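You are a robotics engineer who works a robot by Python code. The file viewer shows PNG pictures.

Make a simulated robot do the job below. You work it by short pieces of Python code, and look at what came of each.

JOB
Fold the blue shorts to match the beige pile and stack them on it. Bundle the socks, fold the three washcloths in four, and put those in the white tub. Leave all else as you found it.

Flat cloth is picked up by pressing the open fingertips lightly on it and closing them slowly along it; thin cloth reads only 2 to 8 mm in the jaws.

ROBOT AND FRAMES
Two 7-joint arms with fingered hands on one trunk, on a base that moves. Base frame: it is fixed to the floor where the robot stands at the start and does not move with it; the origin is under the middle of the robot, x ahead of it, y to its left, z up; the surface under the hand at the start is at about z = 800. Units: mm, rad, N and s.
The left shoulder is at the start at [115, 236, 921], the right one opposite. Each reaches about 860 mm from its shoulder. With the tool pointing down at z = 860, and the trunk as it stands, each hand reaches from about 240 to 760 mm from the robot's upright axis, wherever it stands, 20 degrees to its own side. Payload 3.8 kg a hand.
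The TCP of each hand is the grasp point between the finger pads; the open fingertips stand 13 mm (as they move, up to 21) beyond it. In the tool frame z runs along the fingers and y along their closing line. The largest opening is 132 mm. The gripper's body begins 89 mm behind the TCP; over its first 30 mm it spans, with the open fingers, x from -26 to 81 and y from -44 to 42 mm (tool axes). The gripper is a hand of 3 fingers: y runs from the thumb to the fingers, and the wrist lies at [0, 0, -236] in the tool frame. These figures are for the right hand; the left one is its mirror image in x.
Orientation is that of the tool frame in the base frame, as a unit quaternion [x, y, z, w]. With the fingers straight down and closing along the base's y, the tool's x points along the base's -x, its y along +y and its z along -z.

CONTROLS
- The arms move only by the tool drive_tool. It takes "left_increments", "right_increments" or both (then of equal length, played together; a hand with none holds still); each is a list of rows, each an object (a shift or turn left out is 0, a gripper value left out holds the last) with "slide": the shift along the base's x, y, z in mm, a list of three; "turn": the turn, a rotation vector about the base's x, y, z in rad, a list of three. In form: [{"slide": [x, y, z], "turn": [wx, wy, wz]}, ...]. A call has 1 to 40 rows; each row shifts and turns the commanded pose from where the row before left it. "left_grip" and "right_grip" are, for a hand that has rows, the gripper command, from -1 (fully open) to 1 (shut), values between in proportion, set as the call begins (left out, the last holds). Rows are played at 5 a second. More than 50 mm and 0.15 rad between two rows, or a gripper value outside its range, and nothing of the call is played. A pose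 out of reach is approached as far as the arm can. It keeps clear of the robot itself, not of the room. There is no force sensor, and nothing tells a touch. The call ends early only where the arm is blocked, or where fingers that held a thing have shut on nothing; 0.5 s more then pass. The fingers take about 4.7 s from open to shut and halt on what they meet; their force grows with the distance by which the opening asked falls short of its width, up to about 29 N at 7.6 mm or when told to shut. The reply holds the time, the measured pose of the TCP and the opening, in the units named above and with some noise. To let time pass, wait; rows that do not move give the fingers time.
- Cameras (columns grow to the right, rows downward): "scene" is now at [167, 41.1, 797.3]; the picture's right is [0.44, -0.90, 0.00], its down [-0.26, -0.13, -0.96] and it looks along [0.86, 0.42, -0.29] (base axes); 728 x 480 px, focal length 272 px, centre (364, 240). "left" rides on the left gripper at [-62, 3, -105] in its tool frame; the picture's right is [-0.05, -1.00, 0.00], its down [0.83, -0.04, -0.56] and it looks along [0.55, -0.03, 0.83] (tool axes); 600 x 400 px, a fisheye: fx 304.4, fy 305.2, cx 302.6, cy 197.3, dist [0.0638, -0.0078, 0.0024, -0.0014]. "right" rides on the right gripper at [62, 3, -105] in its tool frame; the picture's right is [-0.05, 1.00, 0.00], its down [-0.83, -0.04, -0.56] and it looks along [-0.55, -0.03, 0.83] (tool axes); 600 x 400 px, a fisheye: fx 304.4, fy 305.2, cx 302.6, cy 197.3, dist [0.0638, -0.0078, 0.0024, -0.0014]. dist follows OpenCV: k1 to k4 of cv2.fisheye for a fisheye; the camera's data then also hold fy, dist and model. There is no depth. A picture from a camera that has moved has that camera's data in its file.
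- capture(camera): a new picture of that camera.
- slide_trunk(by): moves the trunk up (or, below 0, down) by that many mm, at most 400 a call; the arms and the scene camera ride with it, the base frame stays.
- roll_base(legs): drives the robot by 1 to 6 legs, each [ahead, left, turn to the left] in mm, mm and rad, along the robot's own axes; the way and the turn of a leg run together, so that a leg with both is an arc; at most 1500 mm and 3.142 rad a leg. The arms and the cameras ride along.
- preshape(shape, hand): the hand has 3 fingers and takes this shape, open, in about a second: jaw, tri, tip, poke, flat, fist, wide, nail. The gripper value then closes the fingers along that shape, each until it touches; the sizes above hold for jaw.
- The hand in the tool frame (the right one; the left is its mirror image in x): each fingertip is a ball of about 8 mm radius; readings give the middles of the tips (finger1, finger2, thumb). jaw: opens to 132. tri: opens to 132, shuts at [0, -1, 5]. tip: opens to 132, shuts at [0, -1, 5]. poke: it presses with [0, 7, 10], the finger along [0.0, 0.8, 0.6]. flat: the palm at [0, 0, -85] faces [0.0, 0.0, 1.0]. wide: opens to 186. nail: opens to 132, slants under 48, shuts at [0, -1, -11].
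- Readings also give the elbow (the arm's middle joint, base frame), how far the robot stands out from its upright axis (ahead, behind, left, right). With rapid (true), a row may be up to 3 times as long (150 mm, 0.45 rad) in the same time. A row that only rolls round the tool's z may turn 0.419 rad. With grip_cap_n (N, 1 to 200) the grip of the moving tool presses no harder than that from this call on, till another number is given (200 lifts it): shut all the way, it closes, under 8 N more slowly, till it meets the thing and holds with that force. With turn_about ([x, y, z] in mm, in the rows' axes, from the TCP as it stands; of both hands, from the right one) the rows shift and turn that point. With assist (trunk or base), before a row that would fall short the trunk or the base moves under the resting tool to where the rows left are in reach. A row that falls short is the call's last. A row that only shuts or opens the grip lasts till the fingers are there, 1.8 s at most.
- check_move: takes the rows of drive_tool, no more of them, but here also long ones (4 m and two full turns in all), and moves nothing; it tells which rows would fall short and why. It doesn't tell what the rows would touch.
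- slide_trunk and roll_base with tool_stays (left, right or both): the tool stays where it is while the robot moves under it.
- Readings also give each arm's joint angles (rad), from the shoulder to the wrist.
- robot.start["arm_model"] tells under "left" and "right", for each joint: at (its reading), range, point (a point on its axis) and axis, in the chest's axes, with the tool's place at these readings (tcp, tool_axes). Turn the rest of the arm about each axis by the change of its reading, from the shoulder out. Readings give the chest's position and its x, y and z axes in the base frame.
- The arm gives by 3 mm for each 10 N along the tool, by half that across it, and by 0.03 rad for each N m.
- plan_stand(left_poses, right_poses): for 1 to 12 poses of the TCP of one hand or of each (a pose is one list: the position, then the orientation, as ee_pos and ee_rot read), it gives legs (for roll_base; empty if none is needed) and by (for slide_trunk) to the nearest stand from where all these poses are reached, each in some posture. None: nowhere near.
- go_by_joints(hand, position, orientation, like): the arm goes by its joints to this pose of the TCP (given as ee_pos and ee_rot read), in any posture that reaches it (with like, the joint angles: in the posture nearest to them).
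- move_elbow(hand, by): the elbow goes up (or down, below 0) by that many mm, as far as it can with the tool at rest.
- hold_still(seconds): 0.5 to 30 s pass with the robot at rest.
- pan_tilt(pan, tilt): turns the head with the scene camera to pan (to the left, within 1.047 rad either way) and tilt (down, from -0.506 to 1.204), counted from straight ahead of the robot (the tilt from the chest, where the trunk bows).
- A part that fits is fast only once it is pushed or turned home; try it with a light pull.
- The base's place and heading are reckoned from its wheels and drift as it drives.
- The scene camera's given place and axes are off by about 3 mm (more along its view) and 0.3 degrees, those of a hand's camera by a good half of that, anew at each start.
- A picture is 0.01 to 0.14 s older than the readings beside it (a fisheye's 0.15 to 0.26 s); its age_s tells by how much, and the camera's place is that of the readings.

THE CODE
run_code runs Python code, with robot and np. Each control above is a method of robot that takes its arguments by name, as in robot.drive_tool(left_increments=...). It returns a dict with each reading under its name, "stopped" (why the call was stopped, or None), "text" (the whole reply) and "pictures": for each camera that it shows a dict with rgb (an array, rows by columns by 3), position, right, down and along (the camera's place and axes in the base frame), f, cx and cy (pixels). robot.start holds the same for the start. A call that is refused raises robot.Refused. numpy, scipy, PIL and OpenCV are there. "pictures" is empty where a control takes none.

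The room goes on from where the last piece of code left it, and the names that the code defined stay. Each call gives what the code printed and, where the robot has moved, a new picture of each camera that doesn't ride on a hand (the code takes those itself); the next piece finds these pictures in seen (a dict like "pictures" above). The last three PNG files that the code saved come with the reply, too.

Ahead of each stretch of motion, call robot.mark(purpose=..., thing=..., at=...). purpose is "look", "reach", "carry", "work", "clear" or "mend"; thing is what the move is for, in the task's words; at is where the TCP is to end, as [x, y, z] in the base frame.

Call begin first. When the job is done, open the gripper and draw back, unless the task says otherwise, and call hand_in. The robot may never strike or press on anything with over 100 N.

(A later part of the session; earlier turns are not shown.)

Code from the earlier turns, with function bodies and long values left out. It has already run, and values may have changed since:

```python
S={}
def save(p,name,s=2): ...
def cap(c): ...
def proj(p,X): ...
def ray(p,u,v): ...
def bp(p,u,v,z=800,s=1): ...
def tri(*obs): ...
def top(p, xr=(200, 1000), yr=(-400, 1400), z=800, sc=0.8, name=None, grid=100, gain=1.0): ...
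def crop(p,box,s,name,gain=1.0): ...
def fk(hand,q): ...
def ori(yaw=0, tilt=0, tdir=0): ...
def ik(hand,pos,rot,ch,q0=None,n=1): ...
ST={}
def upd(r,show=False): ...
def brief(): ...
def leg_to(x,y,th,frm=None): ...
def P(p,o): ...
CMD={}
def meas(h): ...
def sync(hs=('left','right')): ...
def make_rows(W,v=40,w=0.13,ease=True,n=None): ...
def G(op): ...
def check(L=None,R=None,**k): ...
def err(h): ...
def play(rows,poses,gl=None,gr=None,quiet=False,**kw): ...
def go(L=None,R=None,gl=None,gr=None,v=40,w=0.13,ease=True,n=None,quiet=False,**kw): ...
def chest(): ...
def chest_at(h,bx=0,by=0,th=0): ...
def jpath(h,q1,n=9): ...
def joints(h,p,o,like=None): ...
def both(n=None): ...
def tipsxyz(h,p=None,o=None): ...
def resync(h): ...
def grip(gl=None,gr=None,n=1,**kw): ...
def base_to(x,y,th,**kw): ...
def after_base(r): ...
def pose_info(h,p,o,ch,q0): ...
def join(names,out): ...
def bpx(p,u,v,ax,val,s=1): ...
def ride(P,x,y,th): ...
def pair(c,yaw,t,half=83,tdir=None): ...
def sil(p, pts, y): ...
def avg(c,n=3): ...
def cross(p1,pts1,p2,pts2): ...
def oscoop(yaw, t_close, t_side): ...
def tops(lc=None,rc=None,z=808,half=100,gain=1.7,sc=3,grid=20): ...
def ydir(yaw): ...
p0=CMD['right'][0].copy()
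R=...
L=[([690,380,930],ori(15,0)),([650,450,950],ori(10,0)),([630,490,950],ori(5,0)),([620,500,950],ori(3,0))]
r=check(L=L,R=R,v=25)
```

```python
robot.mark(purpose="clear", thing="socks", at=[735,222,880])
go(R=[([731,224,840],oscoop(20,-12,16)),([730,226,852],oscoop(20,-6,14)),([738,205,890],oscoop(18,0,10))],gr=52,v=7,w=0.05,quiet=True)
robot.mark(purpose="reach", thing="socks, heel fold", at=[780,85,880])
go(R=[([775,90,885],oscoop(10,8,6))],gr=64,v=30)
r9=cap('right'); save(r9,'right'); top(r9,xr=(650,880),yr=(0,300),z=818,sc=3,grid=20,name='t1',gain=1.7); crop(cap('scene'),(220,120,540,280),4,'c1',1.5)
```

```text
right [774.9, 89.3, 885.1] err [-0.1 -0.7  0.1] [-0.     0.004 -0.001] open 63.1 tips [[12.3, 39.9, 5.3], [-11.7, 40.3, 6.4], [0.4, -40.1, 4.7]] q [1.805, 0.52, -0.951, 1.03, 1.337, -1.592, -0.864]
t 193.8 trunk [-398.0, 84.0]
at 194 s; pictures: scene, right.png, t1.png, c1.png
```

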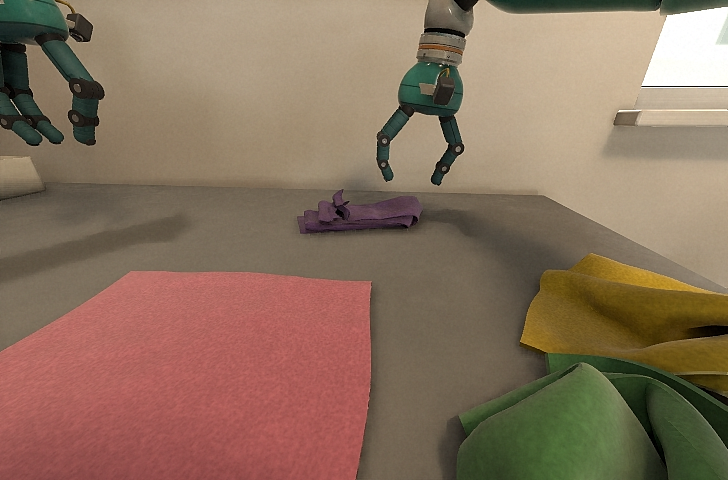

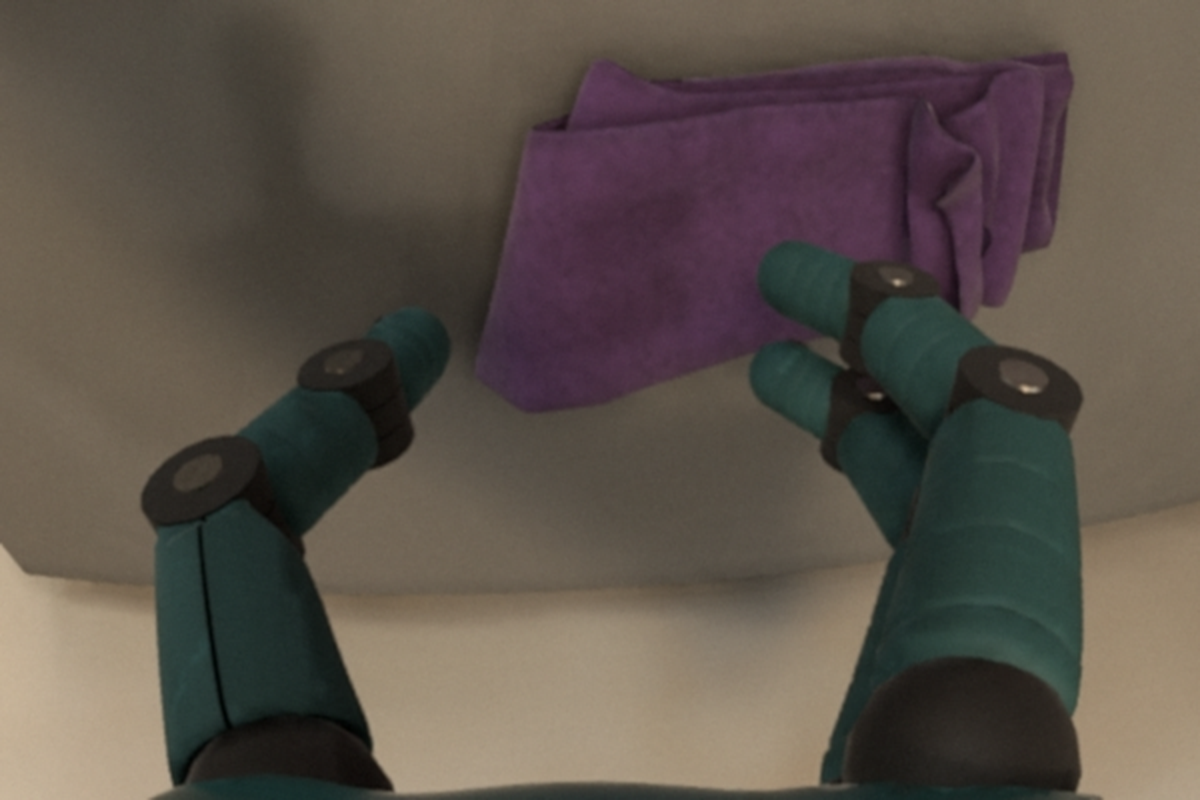

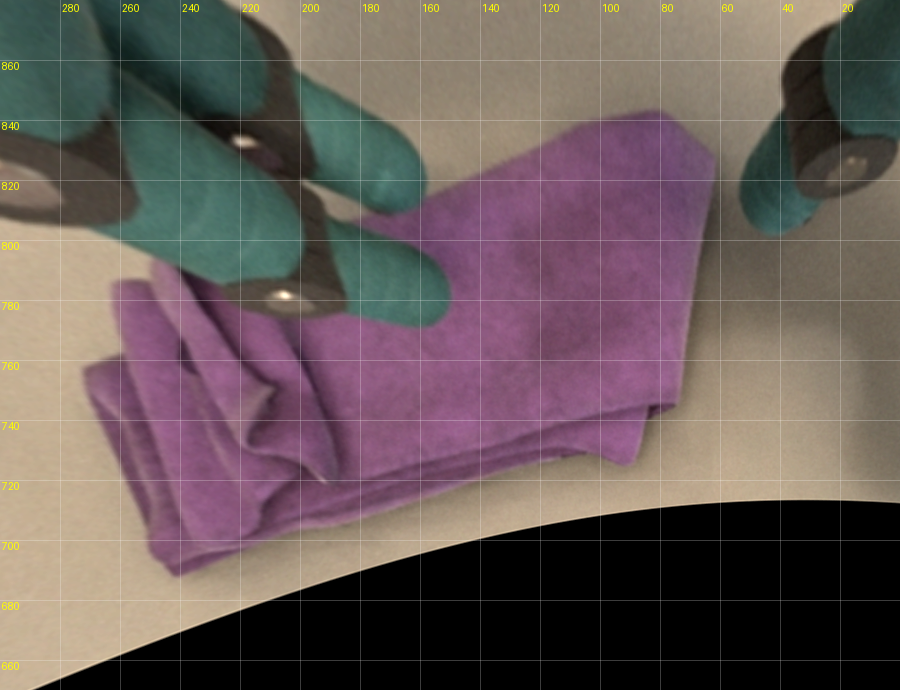

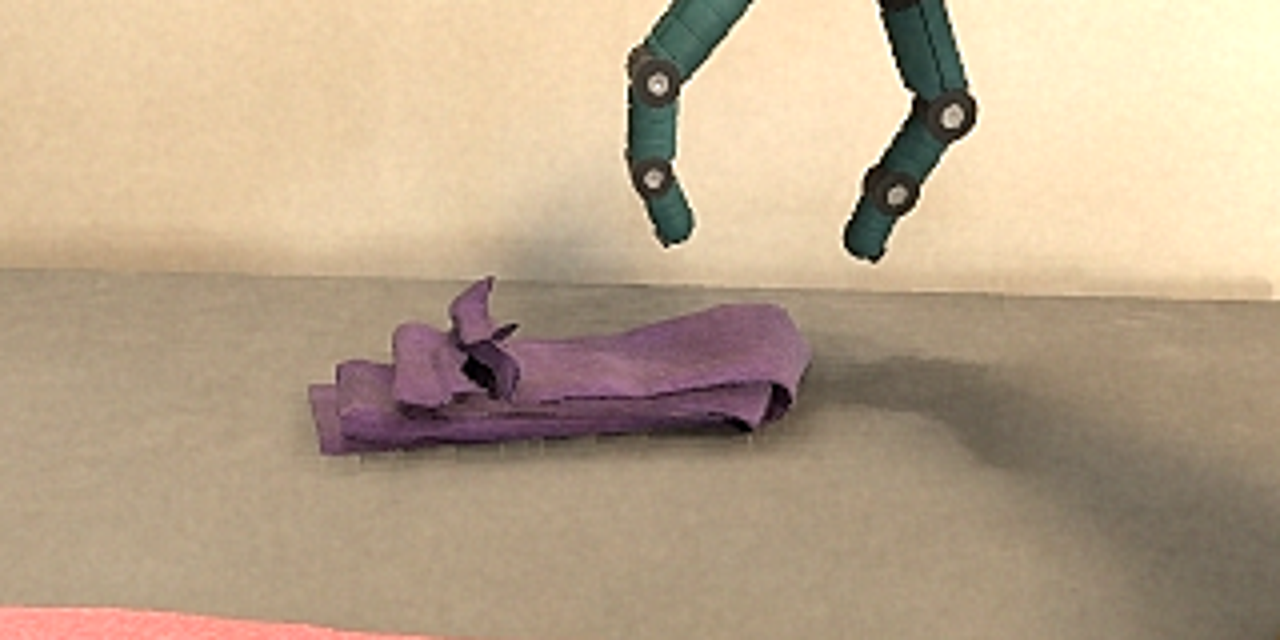

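```python
robot.mark(purpose="reach", thing="socks, heel fold", at=[781,86,821])
oS=oscoop(4,10,4)
go(R=[([781,85,850],oS),([781,85,820],oS)],gr=46,v=12)
```

```text
right [780.9, 84.5, 822.4] err [-0.1 -0.5  2.4] [-0.004 -0.005 -0.   ] open 47.5 tips [[12.4, 31.4, 4.9], [-12.0, 30.7, 5.6], [0.3, -31.5, 2.0]] q [1.716, 0.489, -0.979, 0.96, 1.316, -1.48, -0.827]
t 195.8 trunk [-398.0, 84.0]
at 196 s; pictures: scene
```

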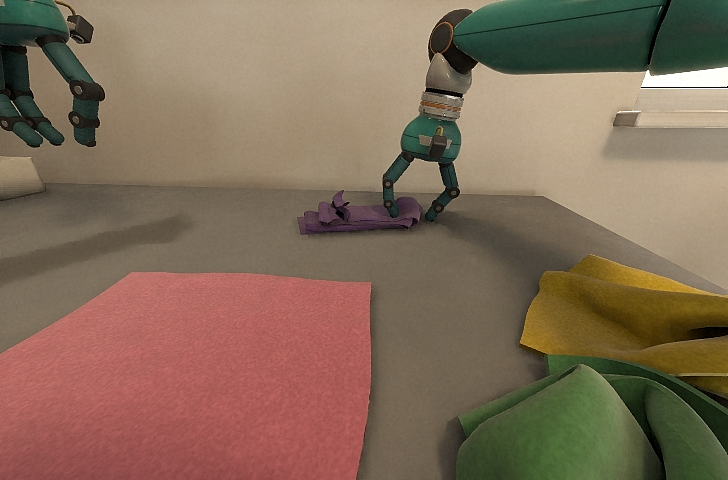

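```python
robot.mark(purpose="work", thing="bundle the socks: second fold", at=[760,165,885])
go(R=[([780,95,821],oscoop(4,14,4)),([779,105,821.5],oscoop(4,22,4))],gr=0,n=9,ease=False,v=2,w=1,quiet=True)
grip(gr=0)
r9=cap('right'); save(r9,'c2')
go(R=[([778,108,835],oscoop(5,16,4)),([772,128,868],oscoop(8,0,6)),([761,165,884],oscoop(14,-18,12))],v=12,w=0.1)
r9=cap('right'); save(r9,'right'); crop(cap('scene'),(220,120,540,280),4,'c1',1.5)
```

```text
right [779.3, 104.7, 823.8] err [ 0.3 -0.3  2.3] [ 0.001 -0.002 -0.002] open 0.0 [[12.0, 6.0, 5.7], [-11.6, 5.4, 5.7], [-0.1, -12.2, 3.9]]
t 198.6
right [761.4, 164.3, 884.2] err [ 0.4 -0.7  0.2] [ 0.    -0.003 -0.001] open 0.0 tips [[11.8, 3.2, 5.4], [-11.7, 4.7, 4.8], [0.5, -12.0, 3.4]] q [2.005, 0.131, -1.197, 0.716, 1.091, -1.682, -0.766]
t 201.7 trunk [-398.0, 84.0]
at 202 s; pictures: scene, c2.png, right.png, c1.png
```

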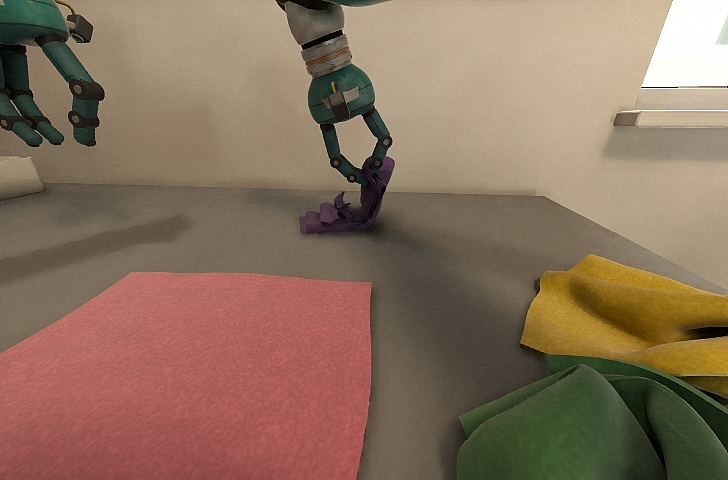

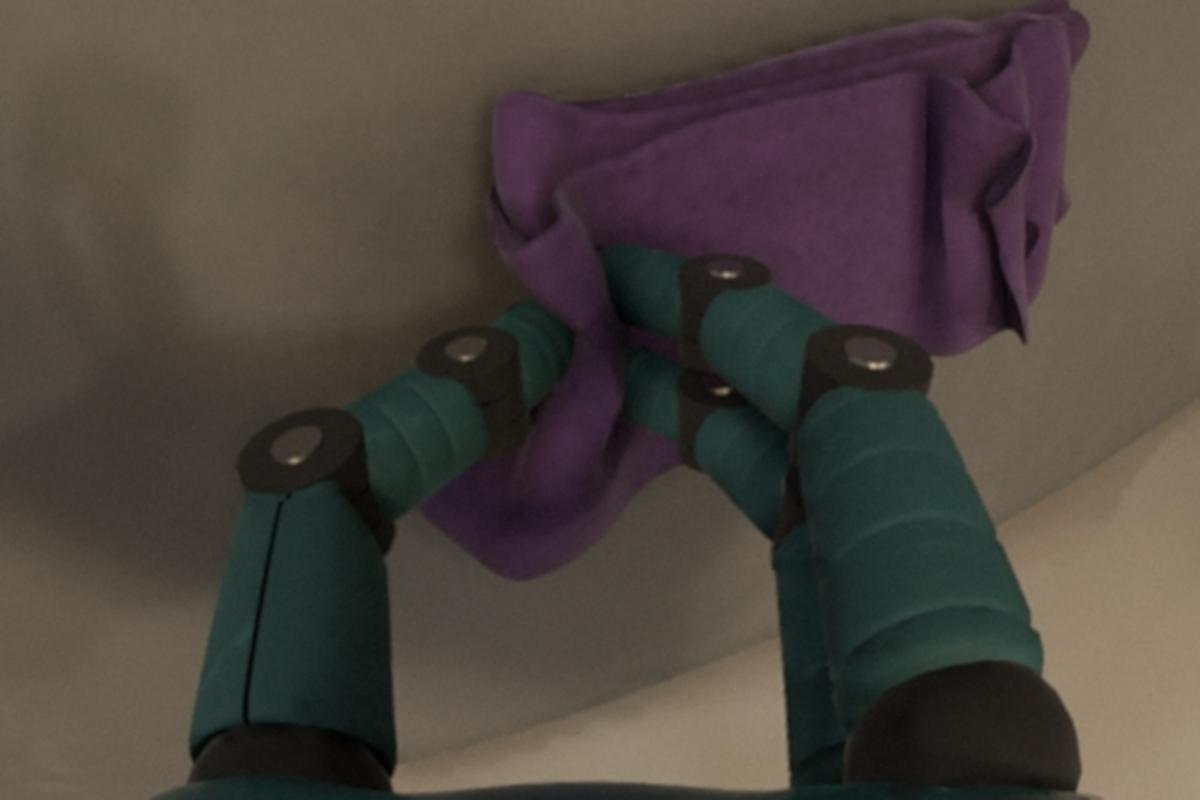

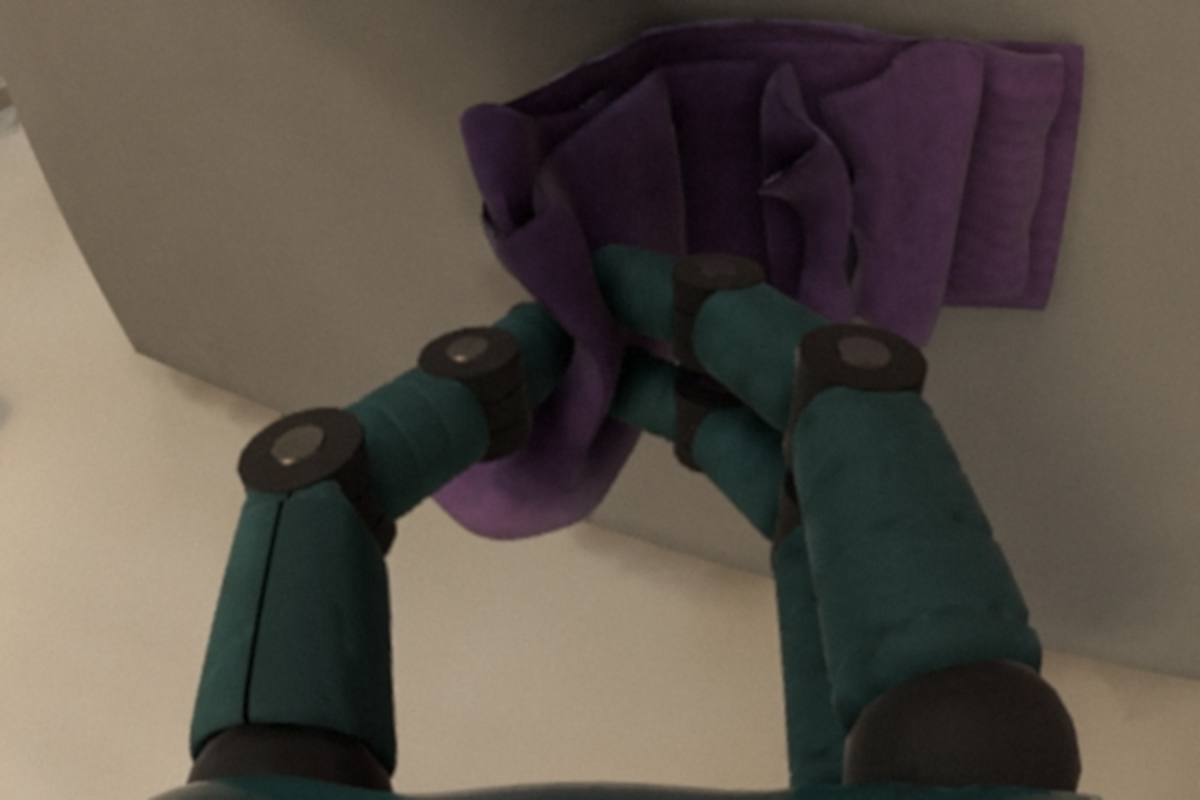

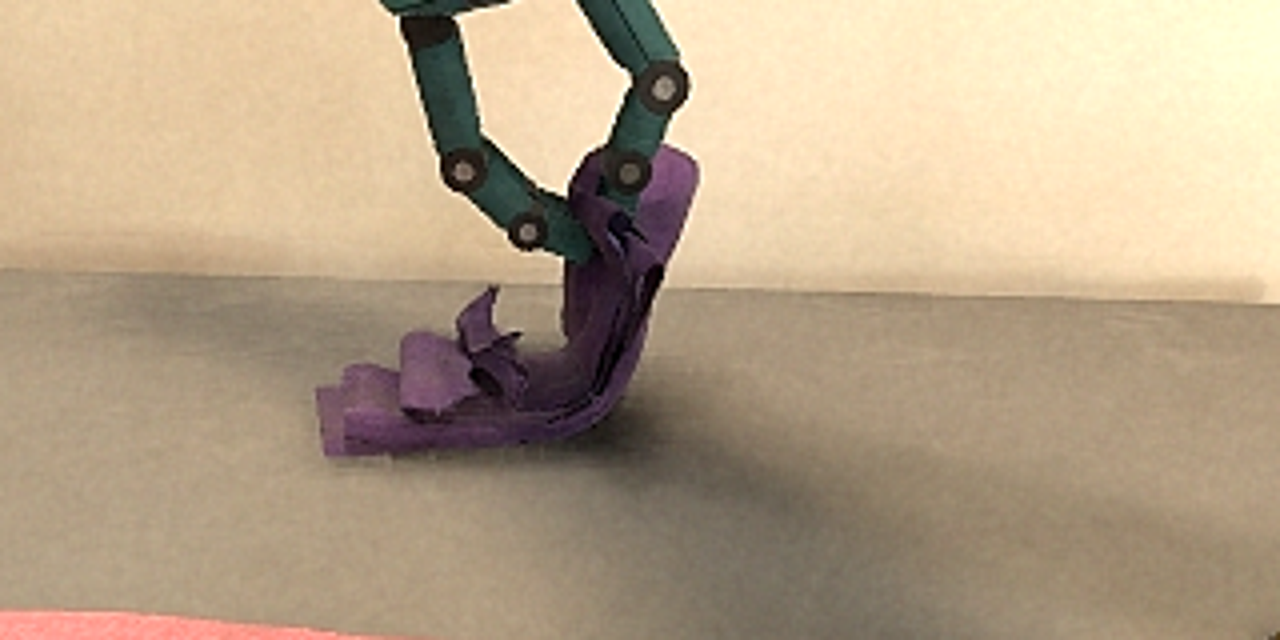

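```python
robot.mark(purpose="work", thing="bundle the socks: second fold", at=[735,232,850])
base_to(128,200,0.045,tool_stays='right')
R=[([748,200,874],oscoop(17,-28,10)),([735,232,850],oscoop(20,-36,8))]
r=check(R=R,v=10)
if 'every row' in r['text']:
    go(R=R,v=10,w=0.08); r9=cap('right'); save(r9,'right'); crop(cap('scene'),(260,120,580,280),4,'c1',1.5)
```

```text
left [613.7, 617.6, 950.1] [-0.028, 1.0, -0.003, 0.0] open 36.5 q [1.766, 1.606, -1.208, 1.672, -1.36, 1.604, -1.061] elbow [334.0, 722.9, 1169.0]
right [761.4, 163.5, 883.6] [-0.104, 0.977, -0.14, 0.121] open 0.0 q [1.881, 0.532, -1.192, 1.22, 1.127, -1.735, -0.696] elbow [544.1, -33.2, 1088.9]
t 205.1 base [132.6, 198.5, 0.044] trunk [-398.0, 84.0]
10 rows: every row is in reach
right fingertips at the last pose, as now bent (base frame): [[725.0, 229.0, 843.0], [747.0, 238.0, 846.0], [739.0, 221.0, 855.0]]
right [734.7, 231.9, 850.2] err [-0.3 -0.1  0.2] [-0.     0.001 -0.001] open 0.0 tips [[11.8, 3.2, 5.4], [-12.8, 3.9, 4.7], [0.5, -12.0, 3.4]] q [1.953, 0.131, -1.372, 0.831, 1.012, -1.829, -0.759]
t 207.7 trunk [-398.0, 84.0]
at 208 s; pictures: scene, right.png, c1.png
```

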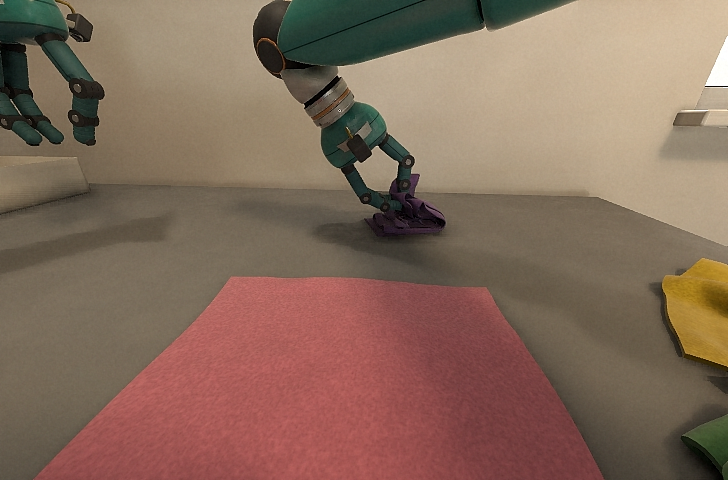

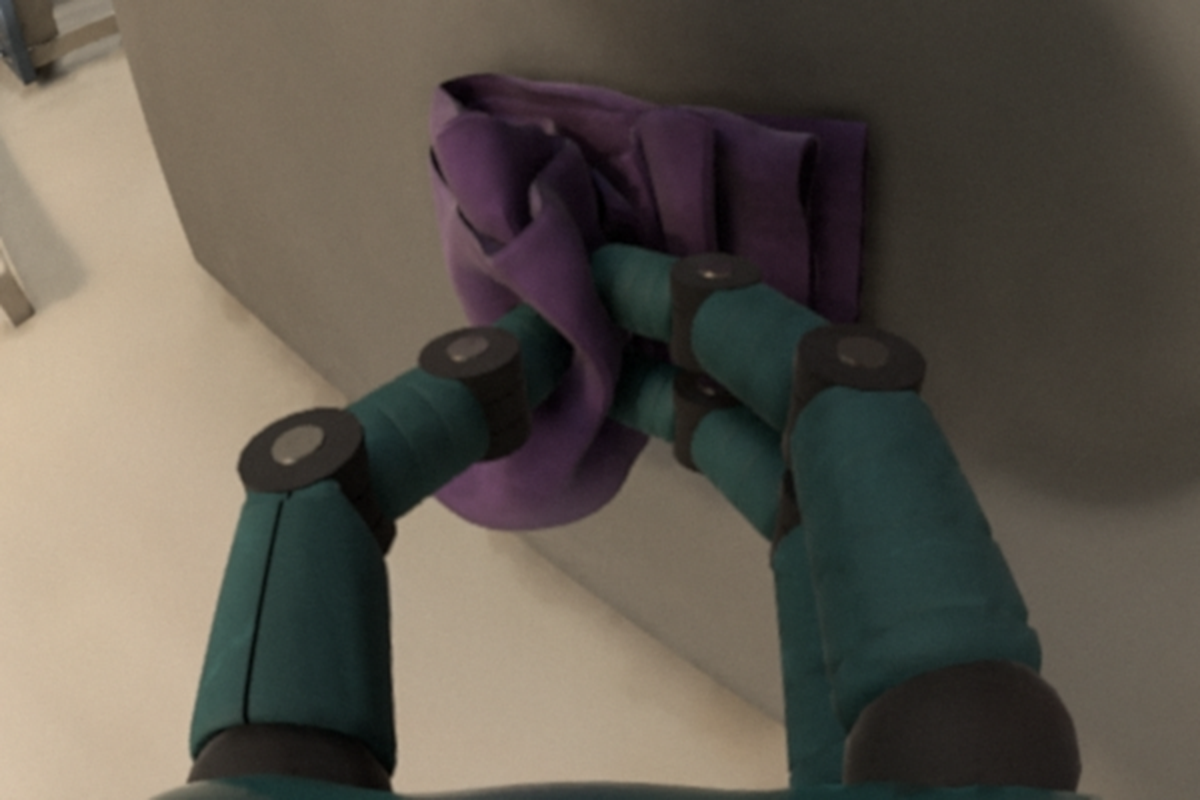

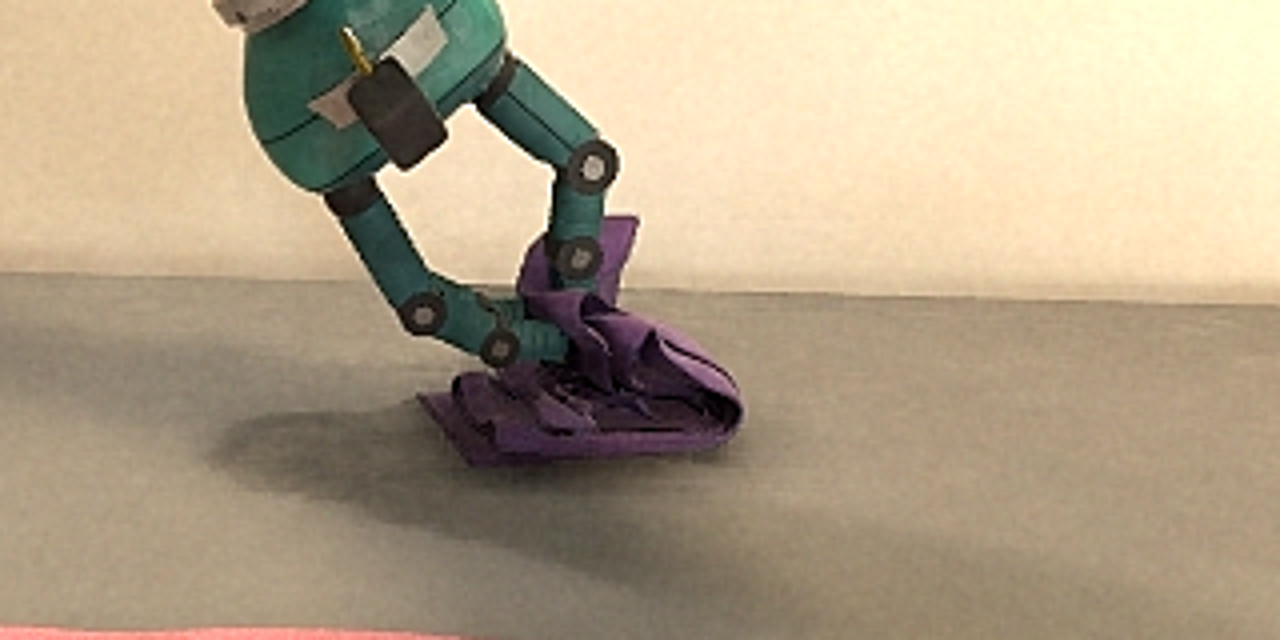

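```python
R=[([731,243,850],oscoop(20,-34,8)),([724,261,847],oscoop(20,-20,8)),([723,264,836],oscoop(20,-2,8))]
r=check(R=R,v=6,w=0.07)
go(R=R[:1],n=2,ease=False,quiet=True)
go(R=R[1:],gr=40,v=6,w=0.07)
crop(cap('scene'),(260,120,580,280),4,'c2',1.5)
robot.mark(purpose="clear", thing="sock bundle", at=[700,215,900])
go(R=[([722,262,870],oscoop(20,0,6)),([700,215,905],oscoop(15,0,4))],v=15)
r9=cap('right'); save(r9,'right'); crop(cap('scene'),(260,120,580,280),4,'c1',1.5)
```

```text
12 rows: every row is in reach
right fingertips at the last pose, as now bent (base frame): [[711.0, 264.0, 830.0], [734.0, 272.0, 833.0], [728.0, 253.0, 833.0]]
right [723.1, 264.2, 837.0] err [0.1 0.2 1. ] [-0.002 -0.003  0.002] open 41.3 tips [[12.2, 27.6, 5.6], [-12.3, 28.6, 5.1], [0.2, -29.5, 4.0]] q [1.799, 0.387, -1.1, 1.134, 1.211, -1.58, -0.789]
t 210.9 trunk [-398.0, 84.0]
right [699.6, 215.0, 905.2] err [-0.4  0.   0.2] [ 0.003 -0.002  0.001] open 41.5 tips [[12.2, 27.6, 5.6], [-12.3, 28.6, 5.1], [0.2, -29.5, 4.0]] q [1.815, 0.55, -0.983, 1.332, 1.335, -1.759, -0.677]
t 213.5 trunk [-398.0, 84.0]
at 213 s; pictures: scene, c2.png, right.png, c1.png
```

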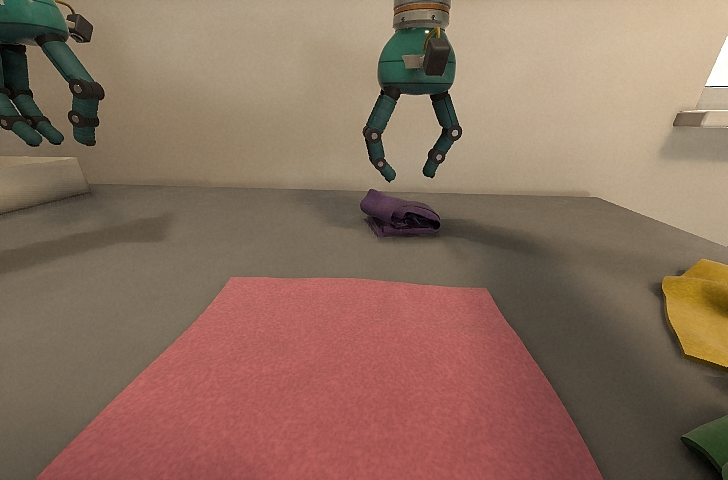

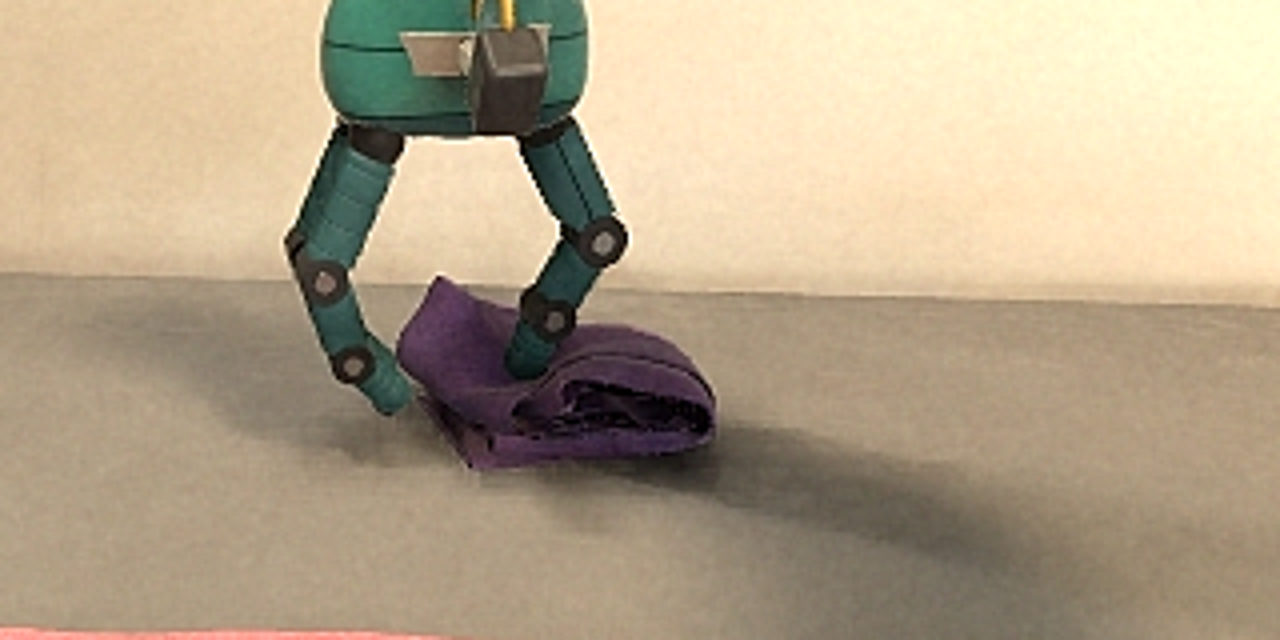

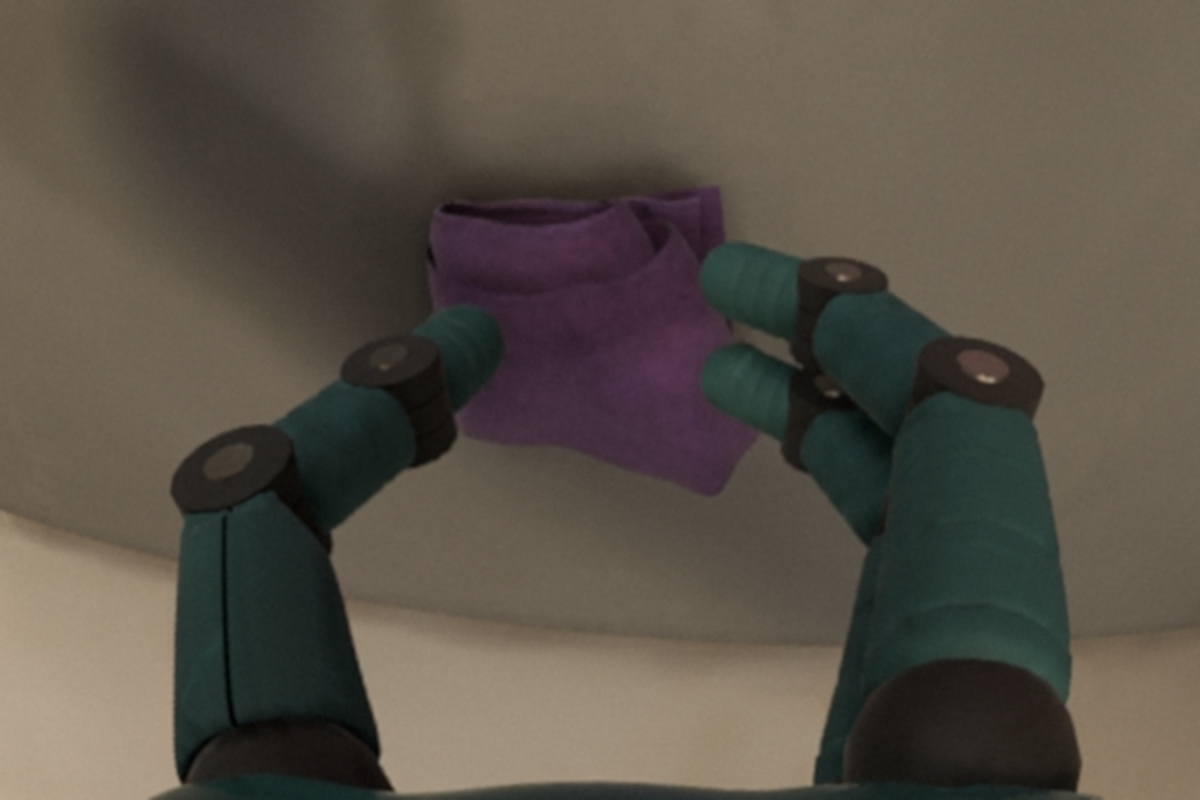

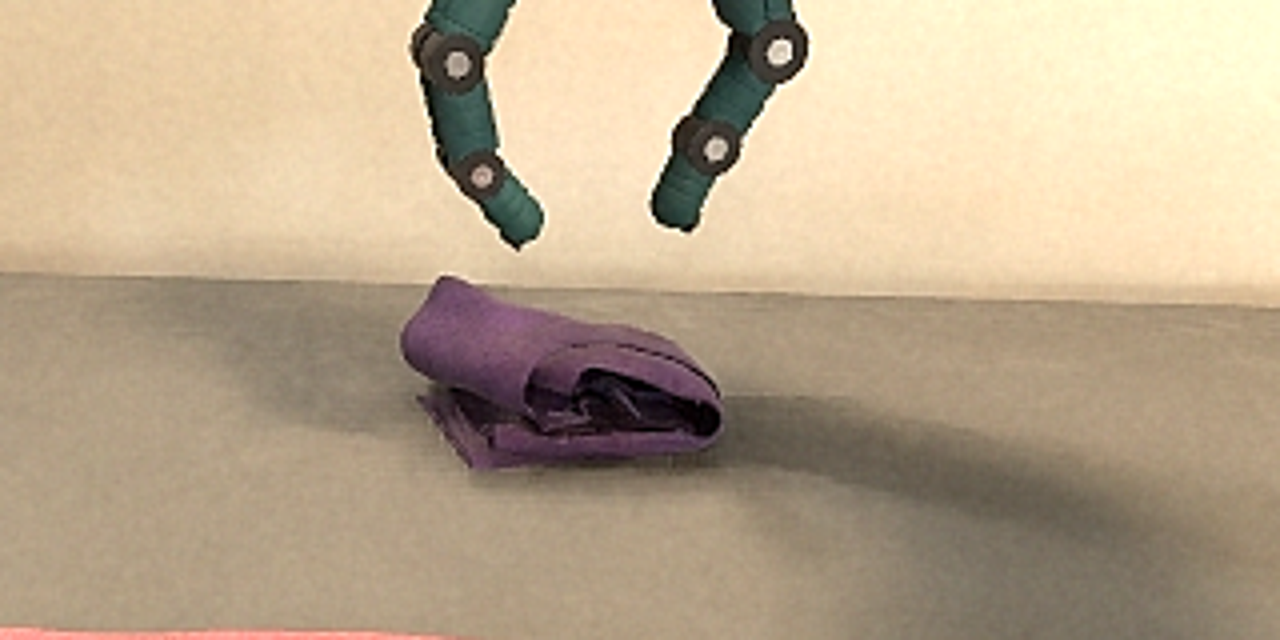

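```python
S['sock']=r9
robot.mark(purpose="reach", thing="pink washcloth", at=[310,135,880])
r=upd(robot.slide_trunk(by=84)); after_base(r)
base_to(15,245,0.045)
upd(robot.pan_tilt(pan=-0.02,tilt=0.85))
e=avg('scene'); S['p']=e
top(e,xr=(230,850),yr=(-260,520),z=808,sc=1.5,grid=50,name='t1',gain=1.3)
```

```text
left [615.0, 618.4, 1030.4] [-0.028, 1.0, -0.003, -0.003] open 36.5 q [1.332, 1.29, -0.941, 1.403, -1.536, 1.745, -1.14] elbow [331.9, 699.1, 1215.8]
right [700.9, 215.1, 986.0] [-0.131, 0.991, 0.003, 0.03] open 41.5 q [1.527, 0.291, -0.81, 0.956, 1.117, -1.787, -0.944] elbow [483.9, 1.1, 1156.0]
t 215.1 base [132.6, 198.6, 0.044] trunk [-482.0, 0.0]
left [495.8, 665.6, 1034.6] [-0.029, 1.0, -0.002, 0.0] open 36.5 q [1.335, 1.292, -0.941, 1.407, -1.534, 1.745, -1.136] elbow [214.1, 746.0, 1218.0]
right [583.3, 262.9, 990.1] [-0.133, 0.991, 0.002, 0.034] open 41.5 q [1.531, 0.291, -0.812, 0.958, 1.117, -1.787, -0.941] elbow [367.9, 48.2, 1157.9]
t 216.7 base [11.5, 242.0, 0.048] trunk [-481.0, 0.0]
at 218 s; pictures: scene, t1.png
```

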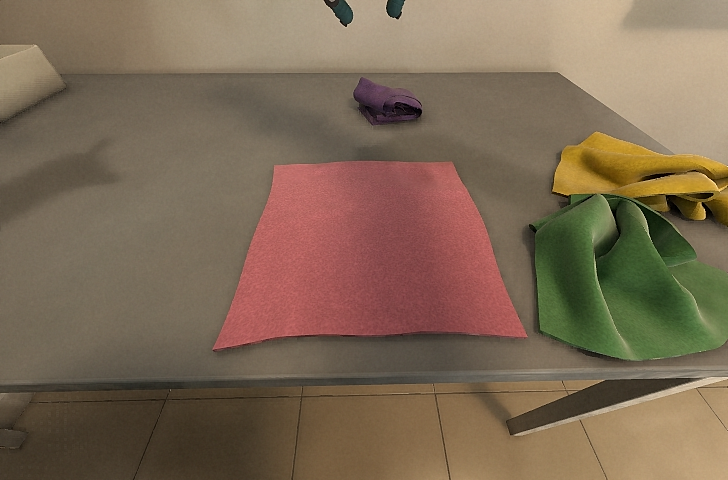

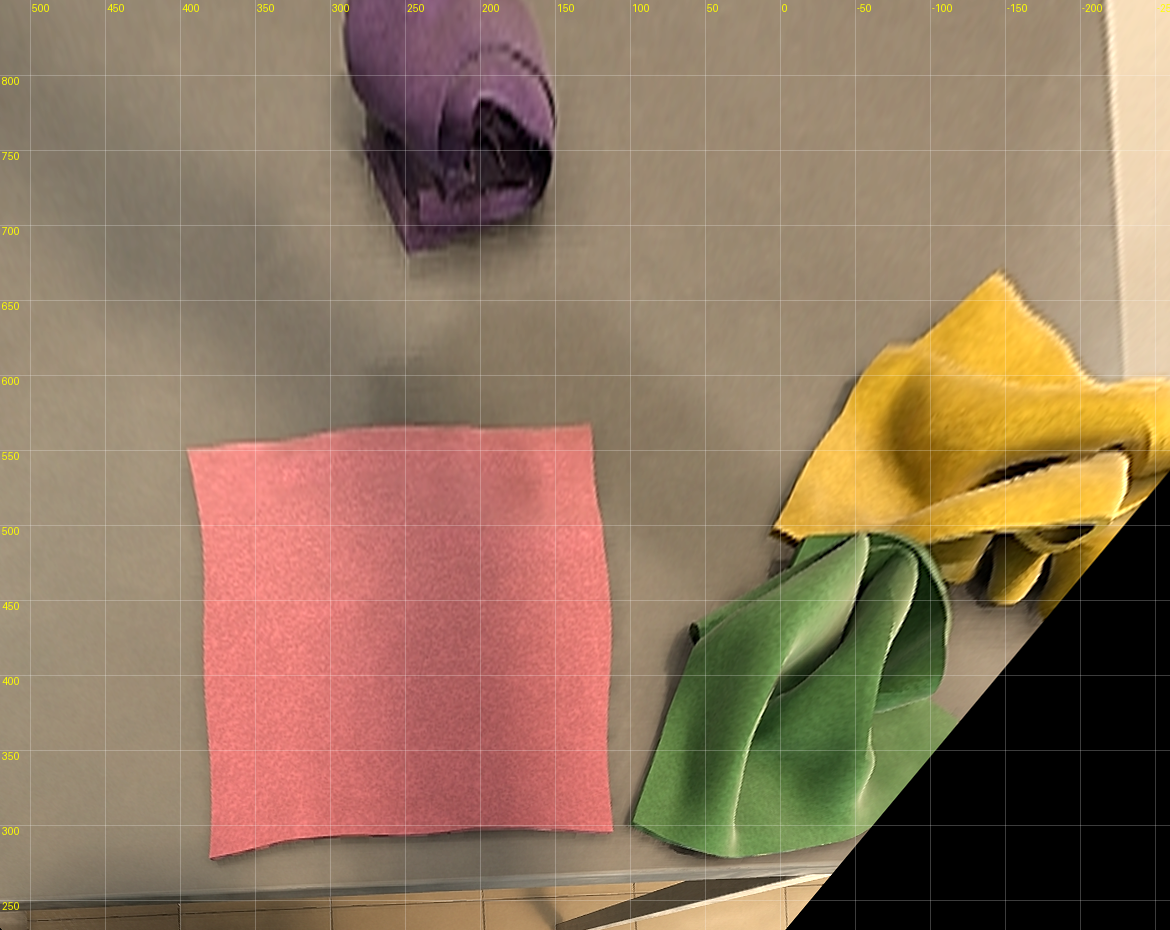

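```python
oW=ori(-87,4,3)
L=[([400,480,950],ori(-45,2)),([305,356,870],oW)]
R=[([450,170,930],ori(-36,2)),([315,137,870],oW)]
r=check(L=L,R=R,w=0.14)
if 'every row' in r['text']:
    go(L=L,R=R,gl=44,gr=44,w=0.14); l9,r9=tops(gain=1.4)
```

```text
15 rows: every row is in reach
left fingertips at the last pose, as now bent (base frame): [[333.0, 345.0, 866.0], [332.0, 369.0, 866.0], [279.0, 354.0, 864.0]]
right fingertips at the last pose, as now bent (base frame): [[343.0, 151.0, 867.0], [346.0, 127.0, 867.0], [287.0, 136.0, 864.0]]
left [305.5, 356.3, 869.4] err [ 0.5  0.3 -0.6] [-0.001  0.     0.003] open 43.9 tips [[-11.9, 30.0, 4.9], [12.4, 28.9, 5.5], [-0.2, -31.1, 4.3]] q [1.203, 0.82, -1.243, 2.311, -1.955, 1.611, -1.433]
right [315.7, 137.3, 869.6] err [ 0.7  0.3 -0.4] [ 0.001 -0.004  0.   ] open 44.4 tips [[12.2, 29.9, 4.2], [-11.8, 30.1, 5.0], [-0.4, -31.1, 4.0]] q [1.031, 0.841, -1.072, 2.342, 1.14, -1.728, 1.593]
t 221.6 trunk [-481.0, 0.0]
at 222 s; pictures: scene, j.png
```

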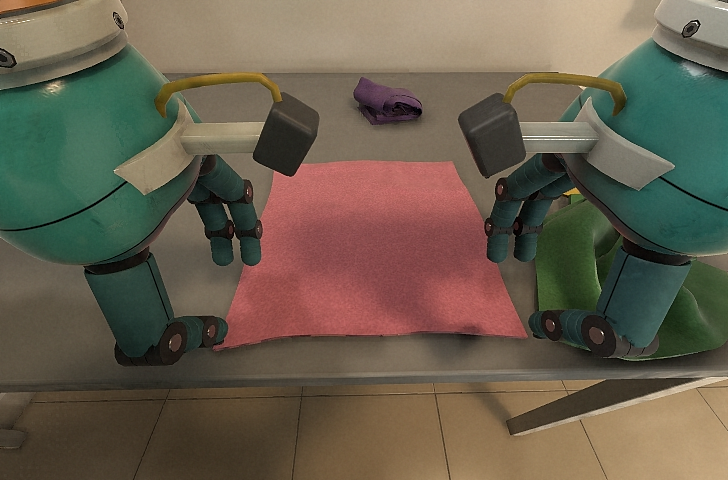

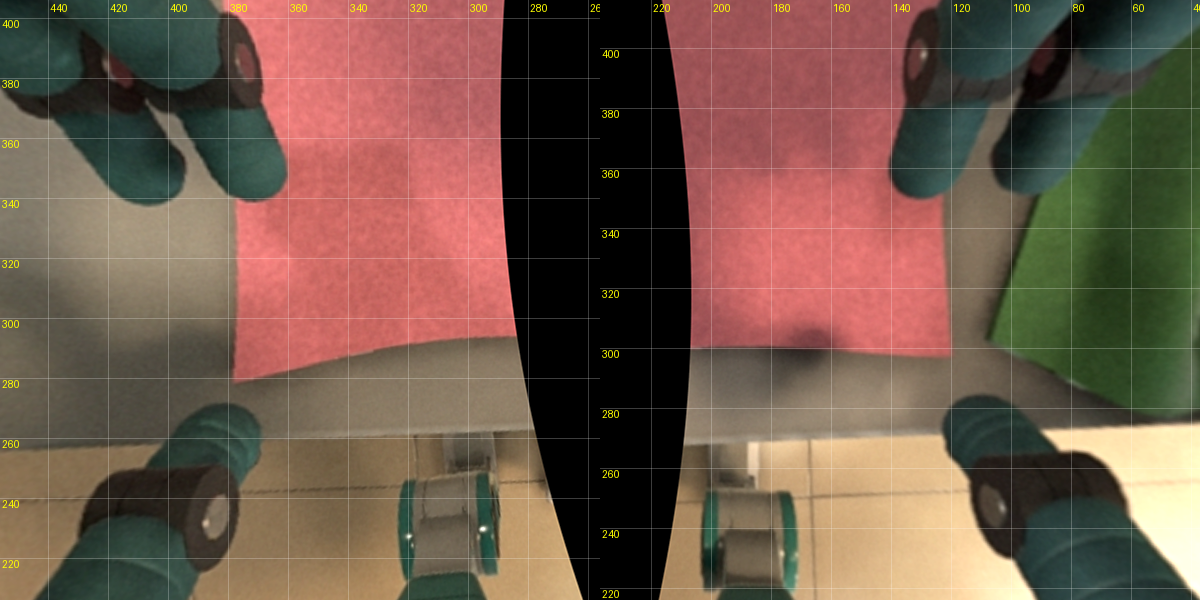

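```python
sync()
go(L=[([304,352,838],None),([304,352,816.5],None)],R=[([316,147,838],None),([316,147,816.5],None)],v=12)
```

```text
left [303.7, 351.3, 818.7] err [-0.3 -0.7  2.2] [0.003 0.003 0.   ] open 44.4 tips [[-11.9, 30.0, 4.9], [12.4, 28.9, 5.5], [-0.3, -29.9, 3.5]] q [1.127, 0.775, -1.33, 2.234, -2.087, 1.55, -1.459]
right [315.3, 146.5, 818.7] err [-0.7 -0.5  2.2] [0.003 0.006 0.002] open 45.1 tips [[12.2, 29.9, 4.2], [-11.8, 30.1, 5.0], [0.4, -30.8, 2.8]] q [0.958, 0.789, -1.159, 2.255, 0.998, -1.658, 1.552]
t 223.5 trunk [-481.0, 0.0]
at 223 s; pictures: scene
```

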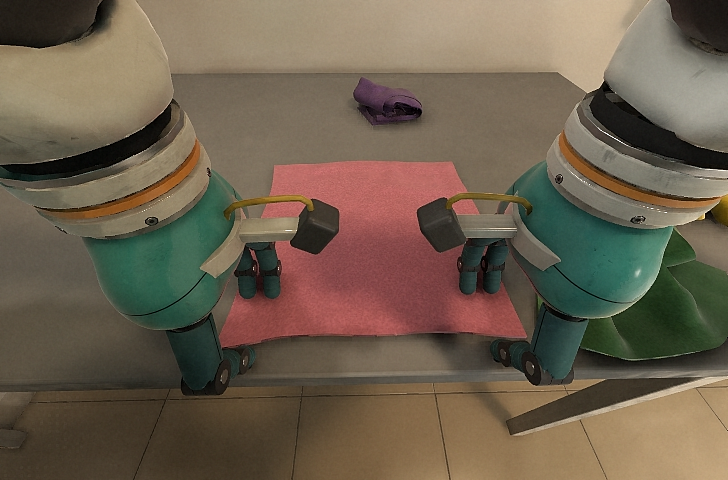

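```python
robot.mark(purpose="work", thing="pink washcloth, pinch the near edge", at=[324,352,817])
oW2=ori(-87,13,3)
go(L=[([324,353,817.5],oW2)],R=[([336,148,817.5],oW2)],gl=0,gr=0,n=8,ease=False,quiet=True)
grip(0,0)
l9,r9=both()
```

```text
left [324.6, 350.9, 819.6] err [ 0.6 -2.1  2.1] [-0.006 -0.003 -0.002] open 0.0 [[-12.7, 2.6, 5.8], [12.2, -1.1, 4.8], [0.5, -6.9, 3.1]]
right [334.7, 148.8, 820.8] err [-1.3  0.8  3.3] [ 0.007  0.002 -0.   ] open 0.0 [[11.5, 1.0, 6.0], [-12.4, 2.1, 5.6], [0.4, -10.1, 4.9]]
t 226.4
at 226 s; pictures: scene, left.png, right.png
```

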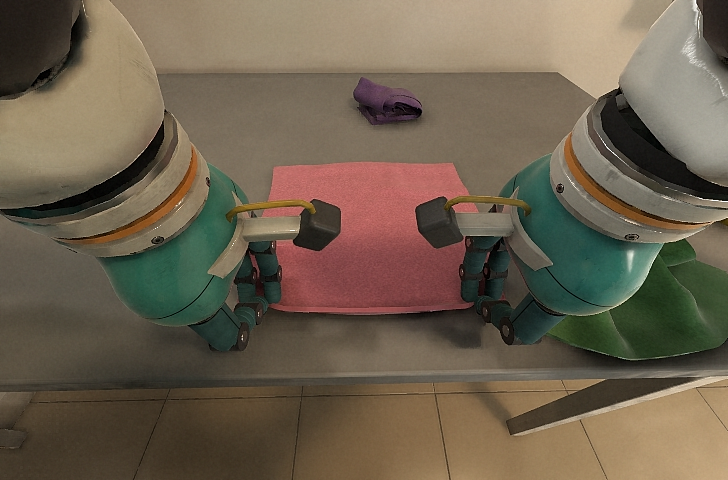

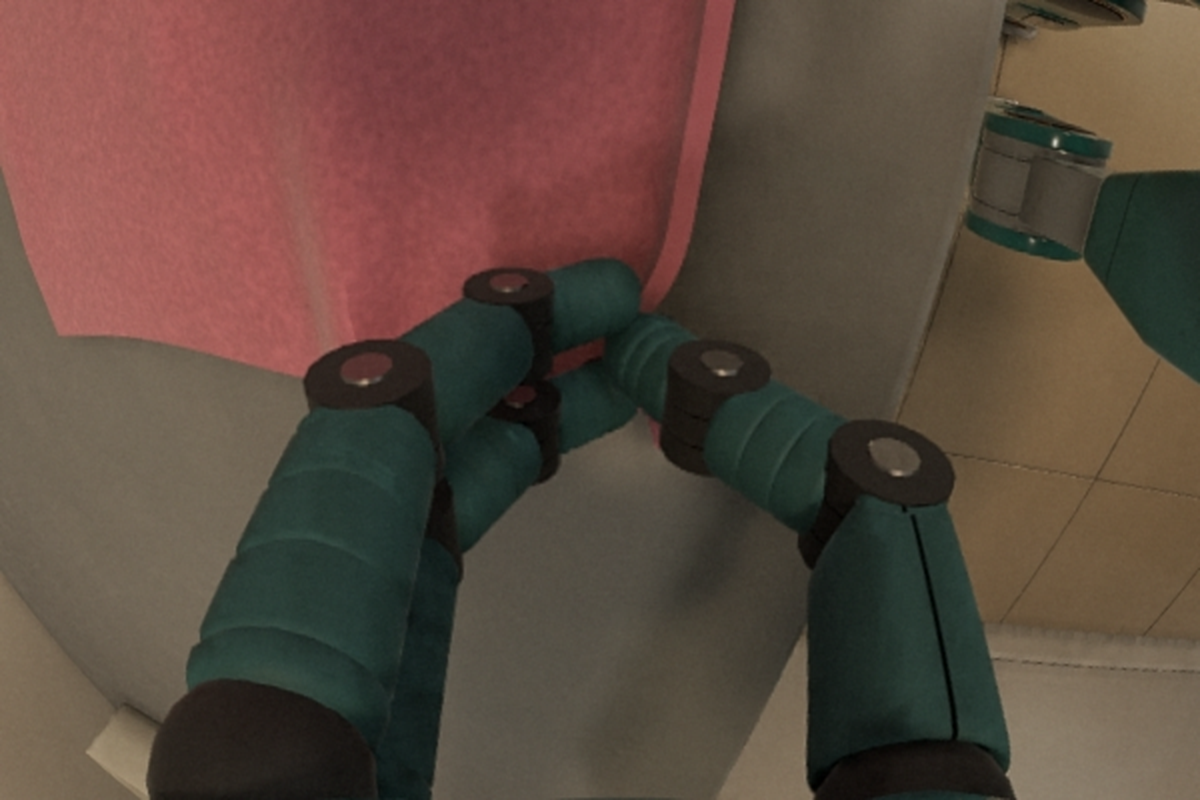

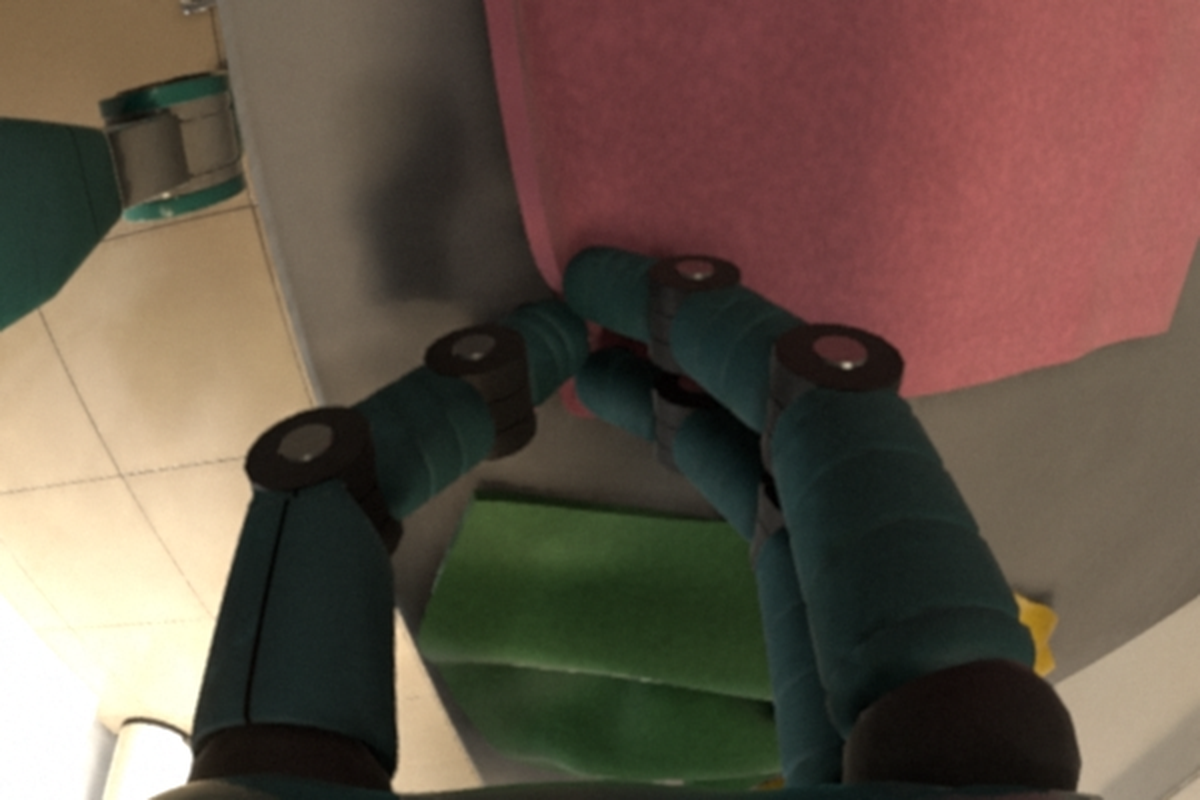

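```python
brief()
print(CMD)
```

```text
left [324.6, 350.9, 819.6] [0.684, 0.72, 0.081, 0.081] open 0.0 q [1.129, 0.771, -1.374, 2.278, -2.279, 1.567, -1.401] elbow [279.0, 646.9, 1073.8]
right [334.7, 148.8, 820.8] [0.684, 0.72, 0.084, 0.075] open 0.0 q [0.956, 0.791, -1.197, 2.3, 0.819, -1.66, 1.59] elbow [284.9, -154.1, 1039.0]
t 226.4 base [11.2, 242.1, 0.047] trunk [-481.0, 0.0]
{'left': (array([324. , 353. , 817.5]), Rotation.from_matrix(array([[-5.23359562e-02,  9.73034724e-01,  2.24642767e-01],
                            [ 9.98629535e-01,  5.09945891e-02,  1.17730285e-02],
                            [-1.38777878e-17,  2.24951054e-01, -9.74370065e-01]]))), 'right': (array([336. , 148. , 817.5]), Rotation.from_matrix(array([[-0.05233596,  0.97303472,  0.22464277],
                            [ 0.99862953,  0.05099459,  0.01177303],
                            [ 0.        ,  0.22495105, -0.97437006]])))}
at 226 s; pictures: none, as the robot has not moved
```

```python
robot.mark(purpose="work", thing="pink washcloth", at=[335,250,850])
o=ori(-87,13,3)
go(L=[((326,353,850),o)],R=[((338,148,850),o)],v=12)
l,r=both()
print(ST['left_opening'],ST['right_opening'])
```

```text
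left [327.0, 352.6, 850.5] err [ 1.  -0.4  0.5] [-0.002 -0.001 -0.001] open 0.0 tips [[-12.1, -2.9, 2.6], [12.4, -3.9, 0.8], [0.7, -0.5, -0.3]] q [1.182, 0.792, -1.321, 2.32, -2.189, 1.607, -1.393]
right [337.7, 147.1, 850.1] err [-0.3 -0.9  0.1] [0.004 0.002 0.001] open 0.0 tips [[12.5, -2.7, 3.6], [-11.6, -5.3, 3.5], [0.3, -3.6, 2.5]] q [0.998, 0.803, -1.14, 2.339, 0.901, -1.714, 1.604]
t 227.9 trunk [-481.0, 0.0]
0.0 0.0
at 228 s; pictures: scene, left.png, right.png
```

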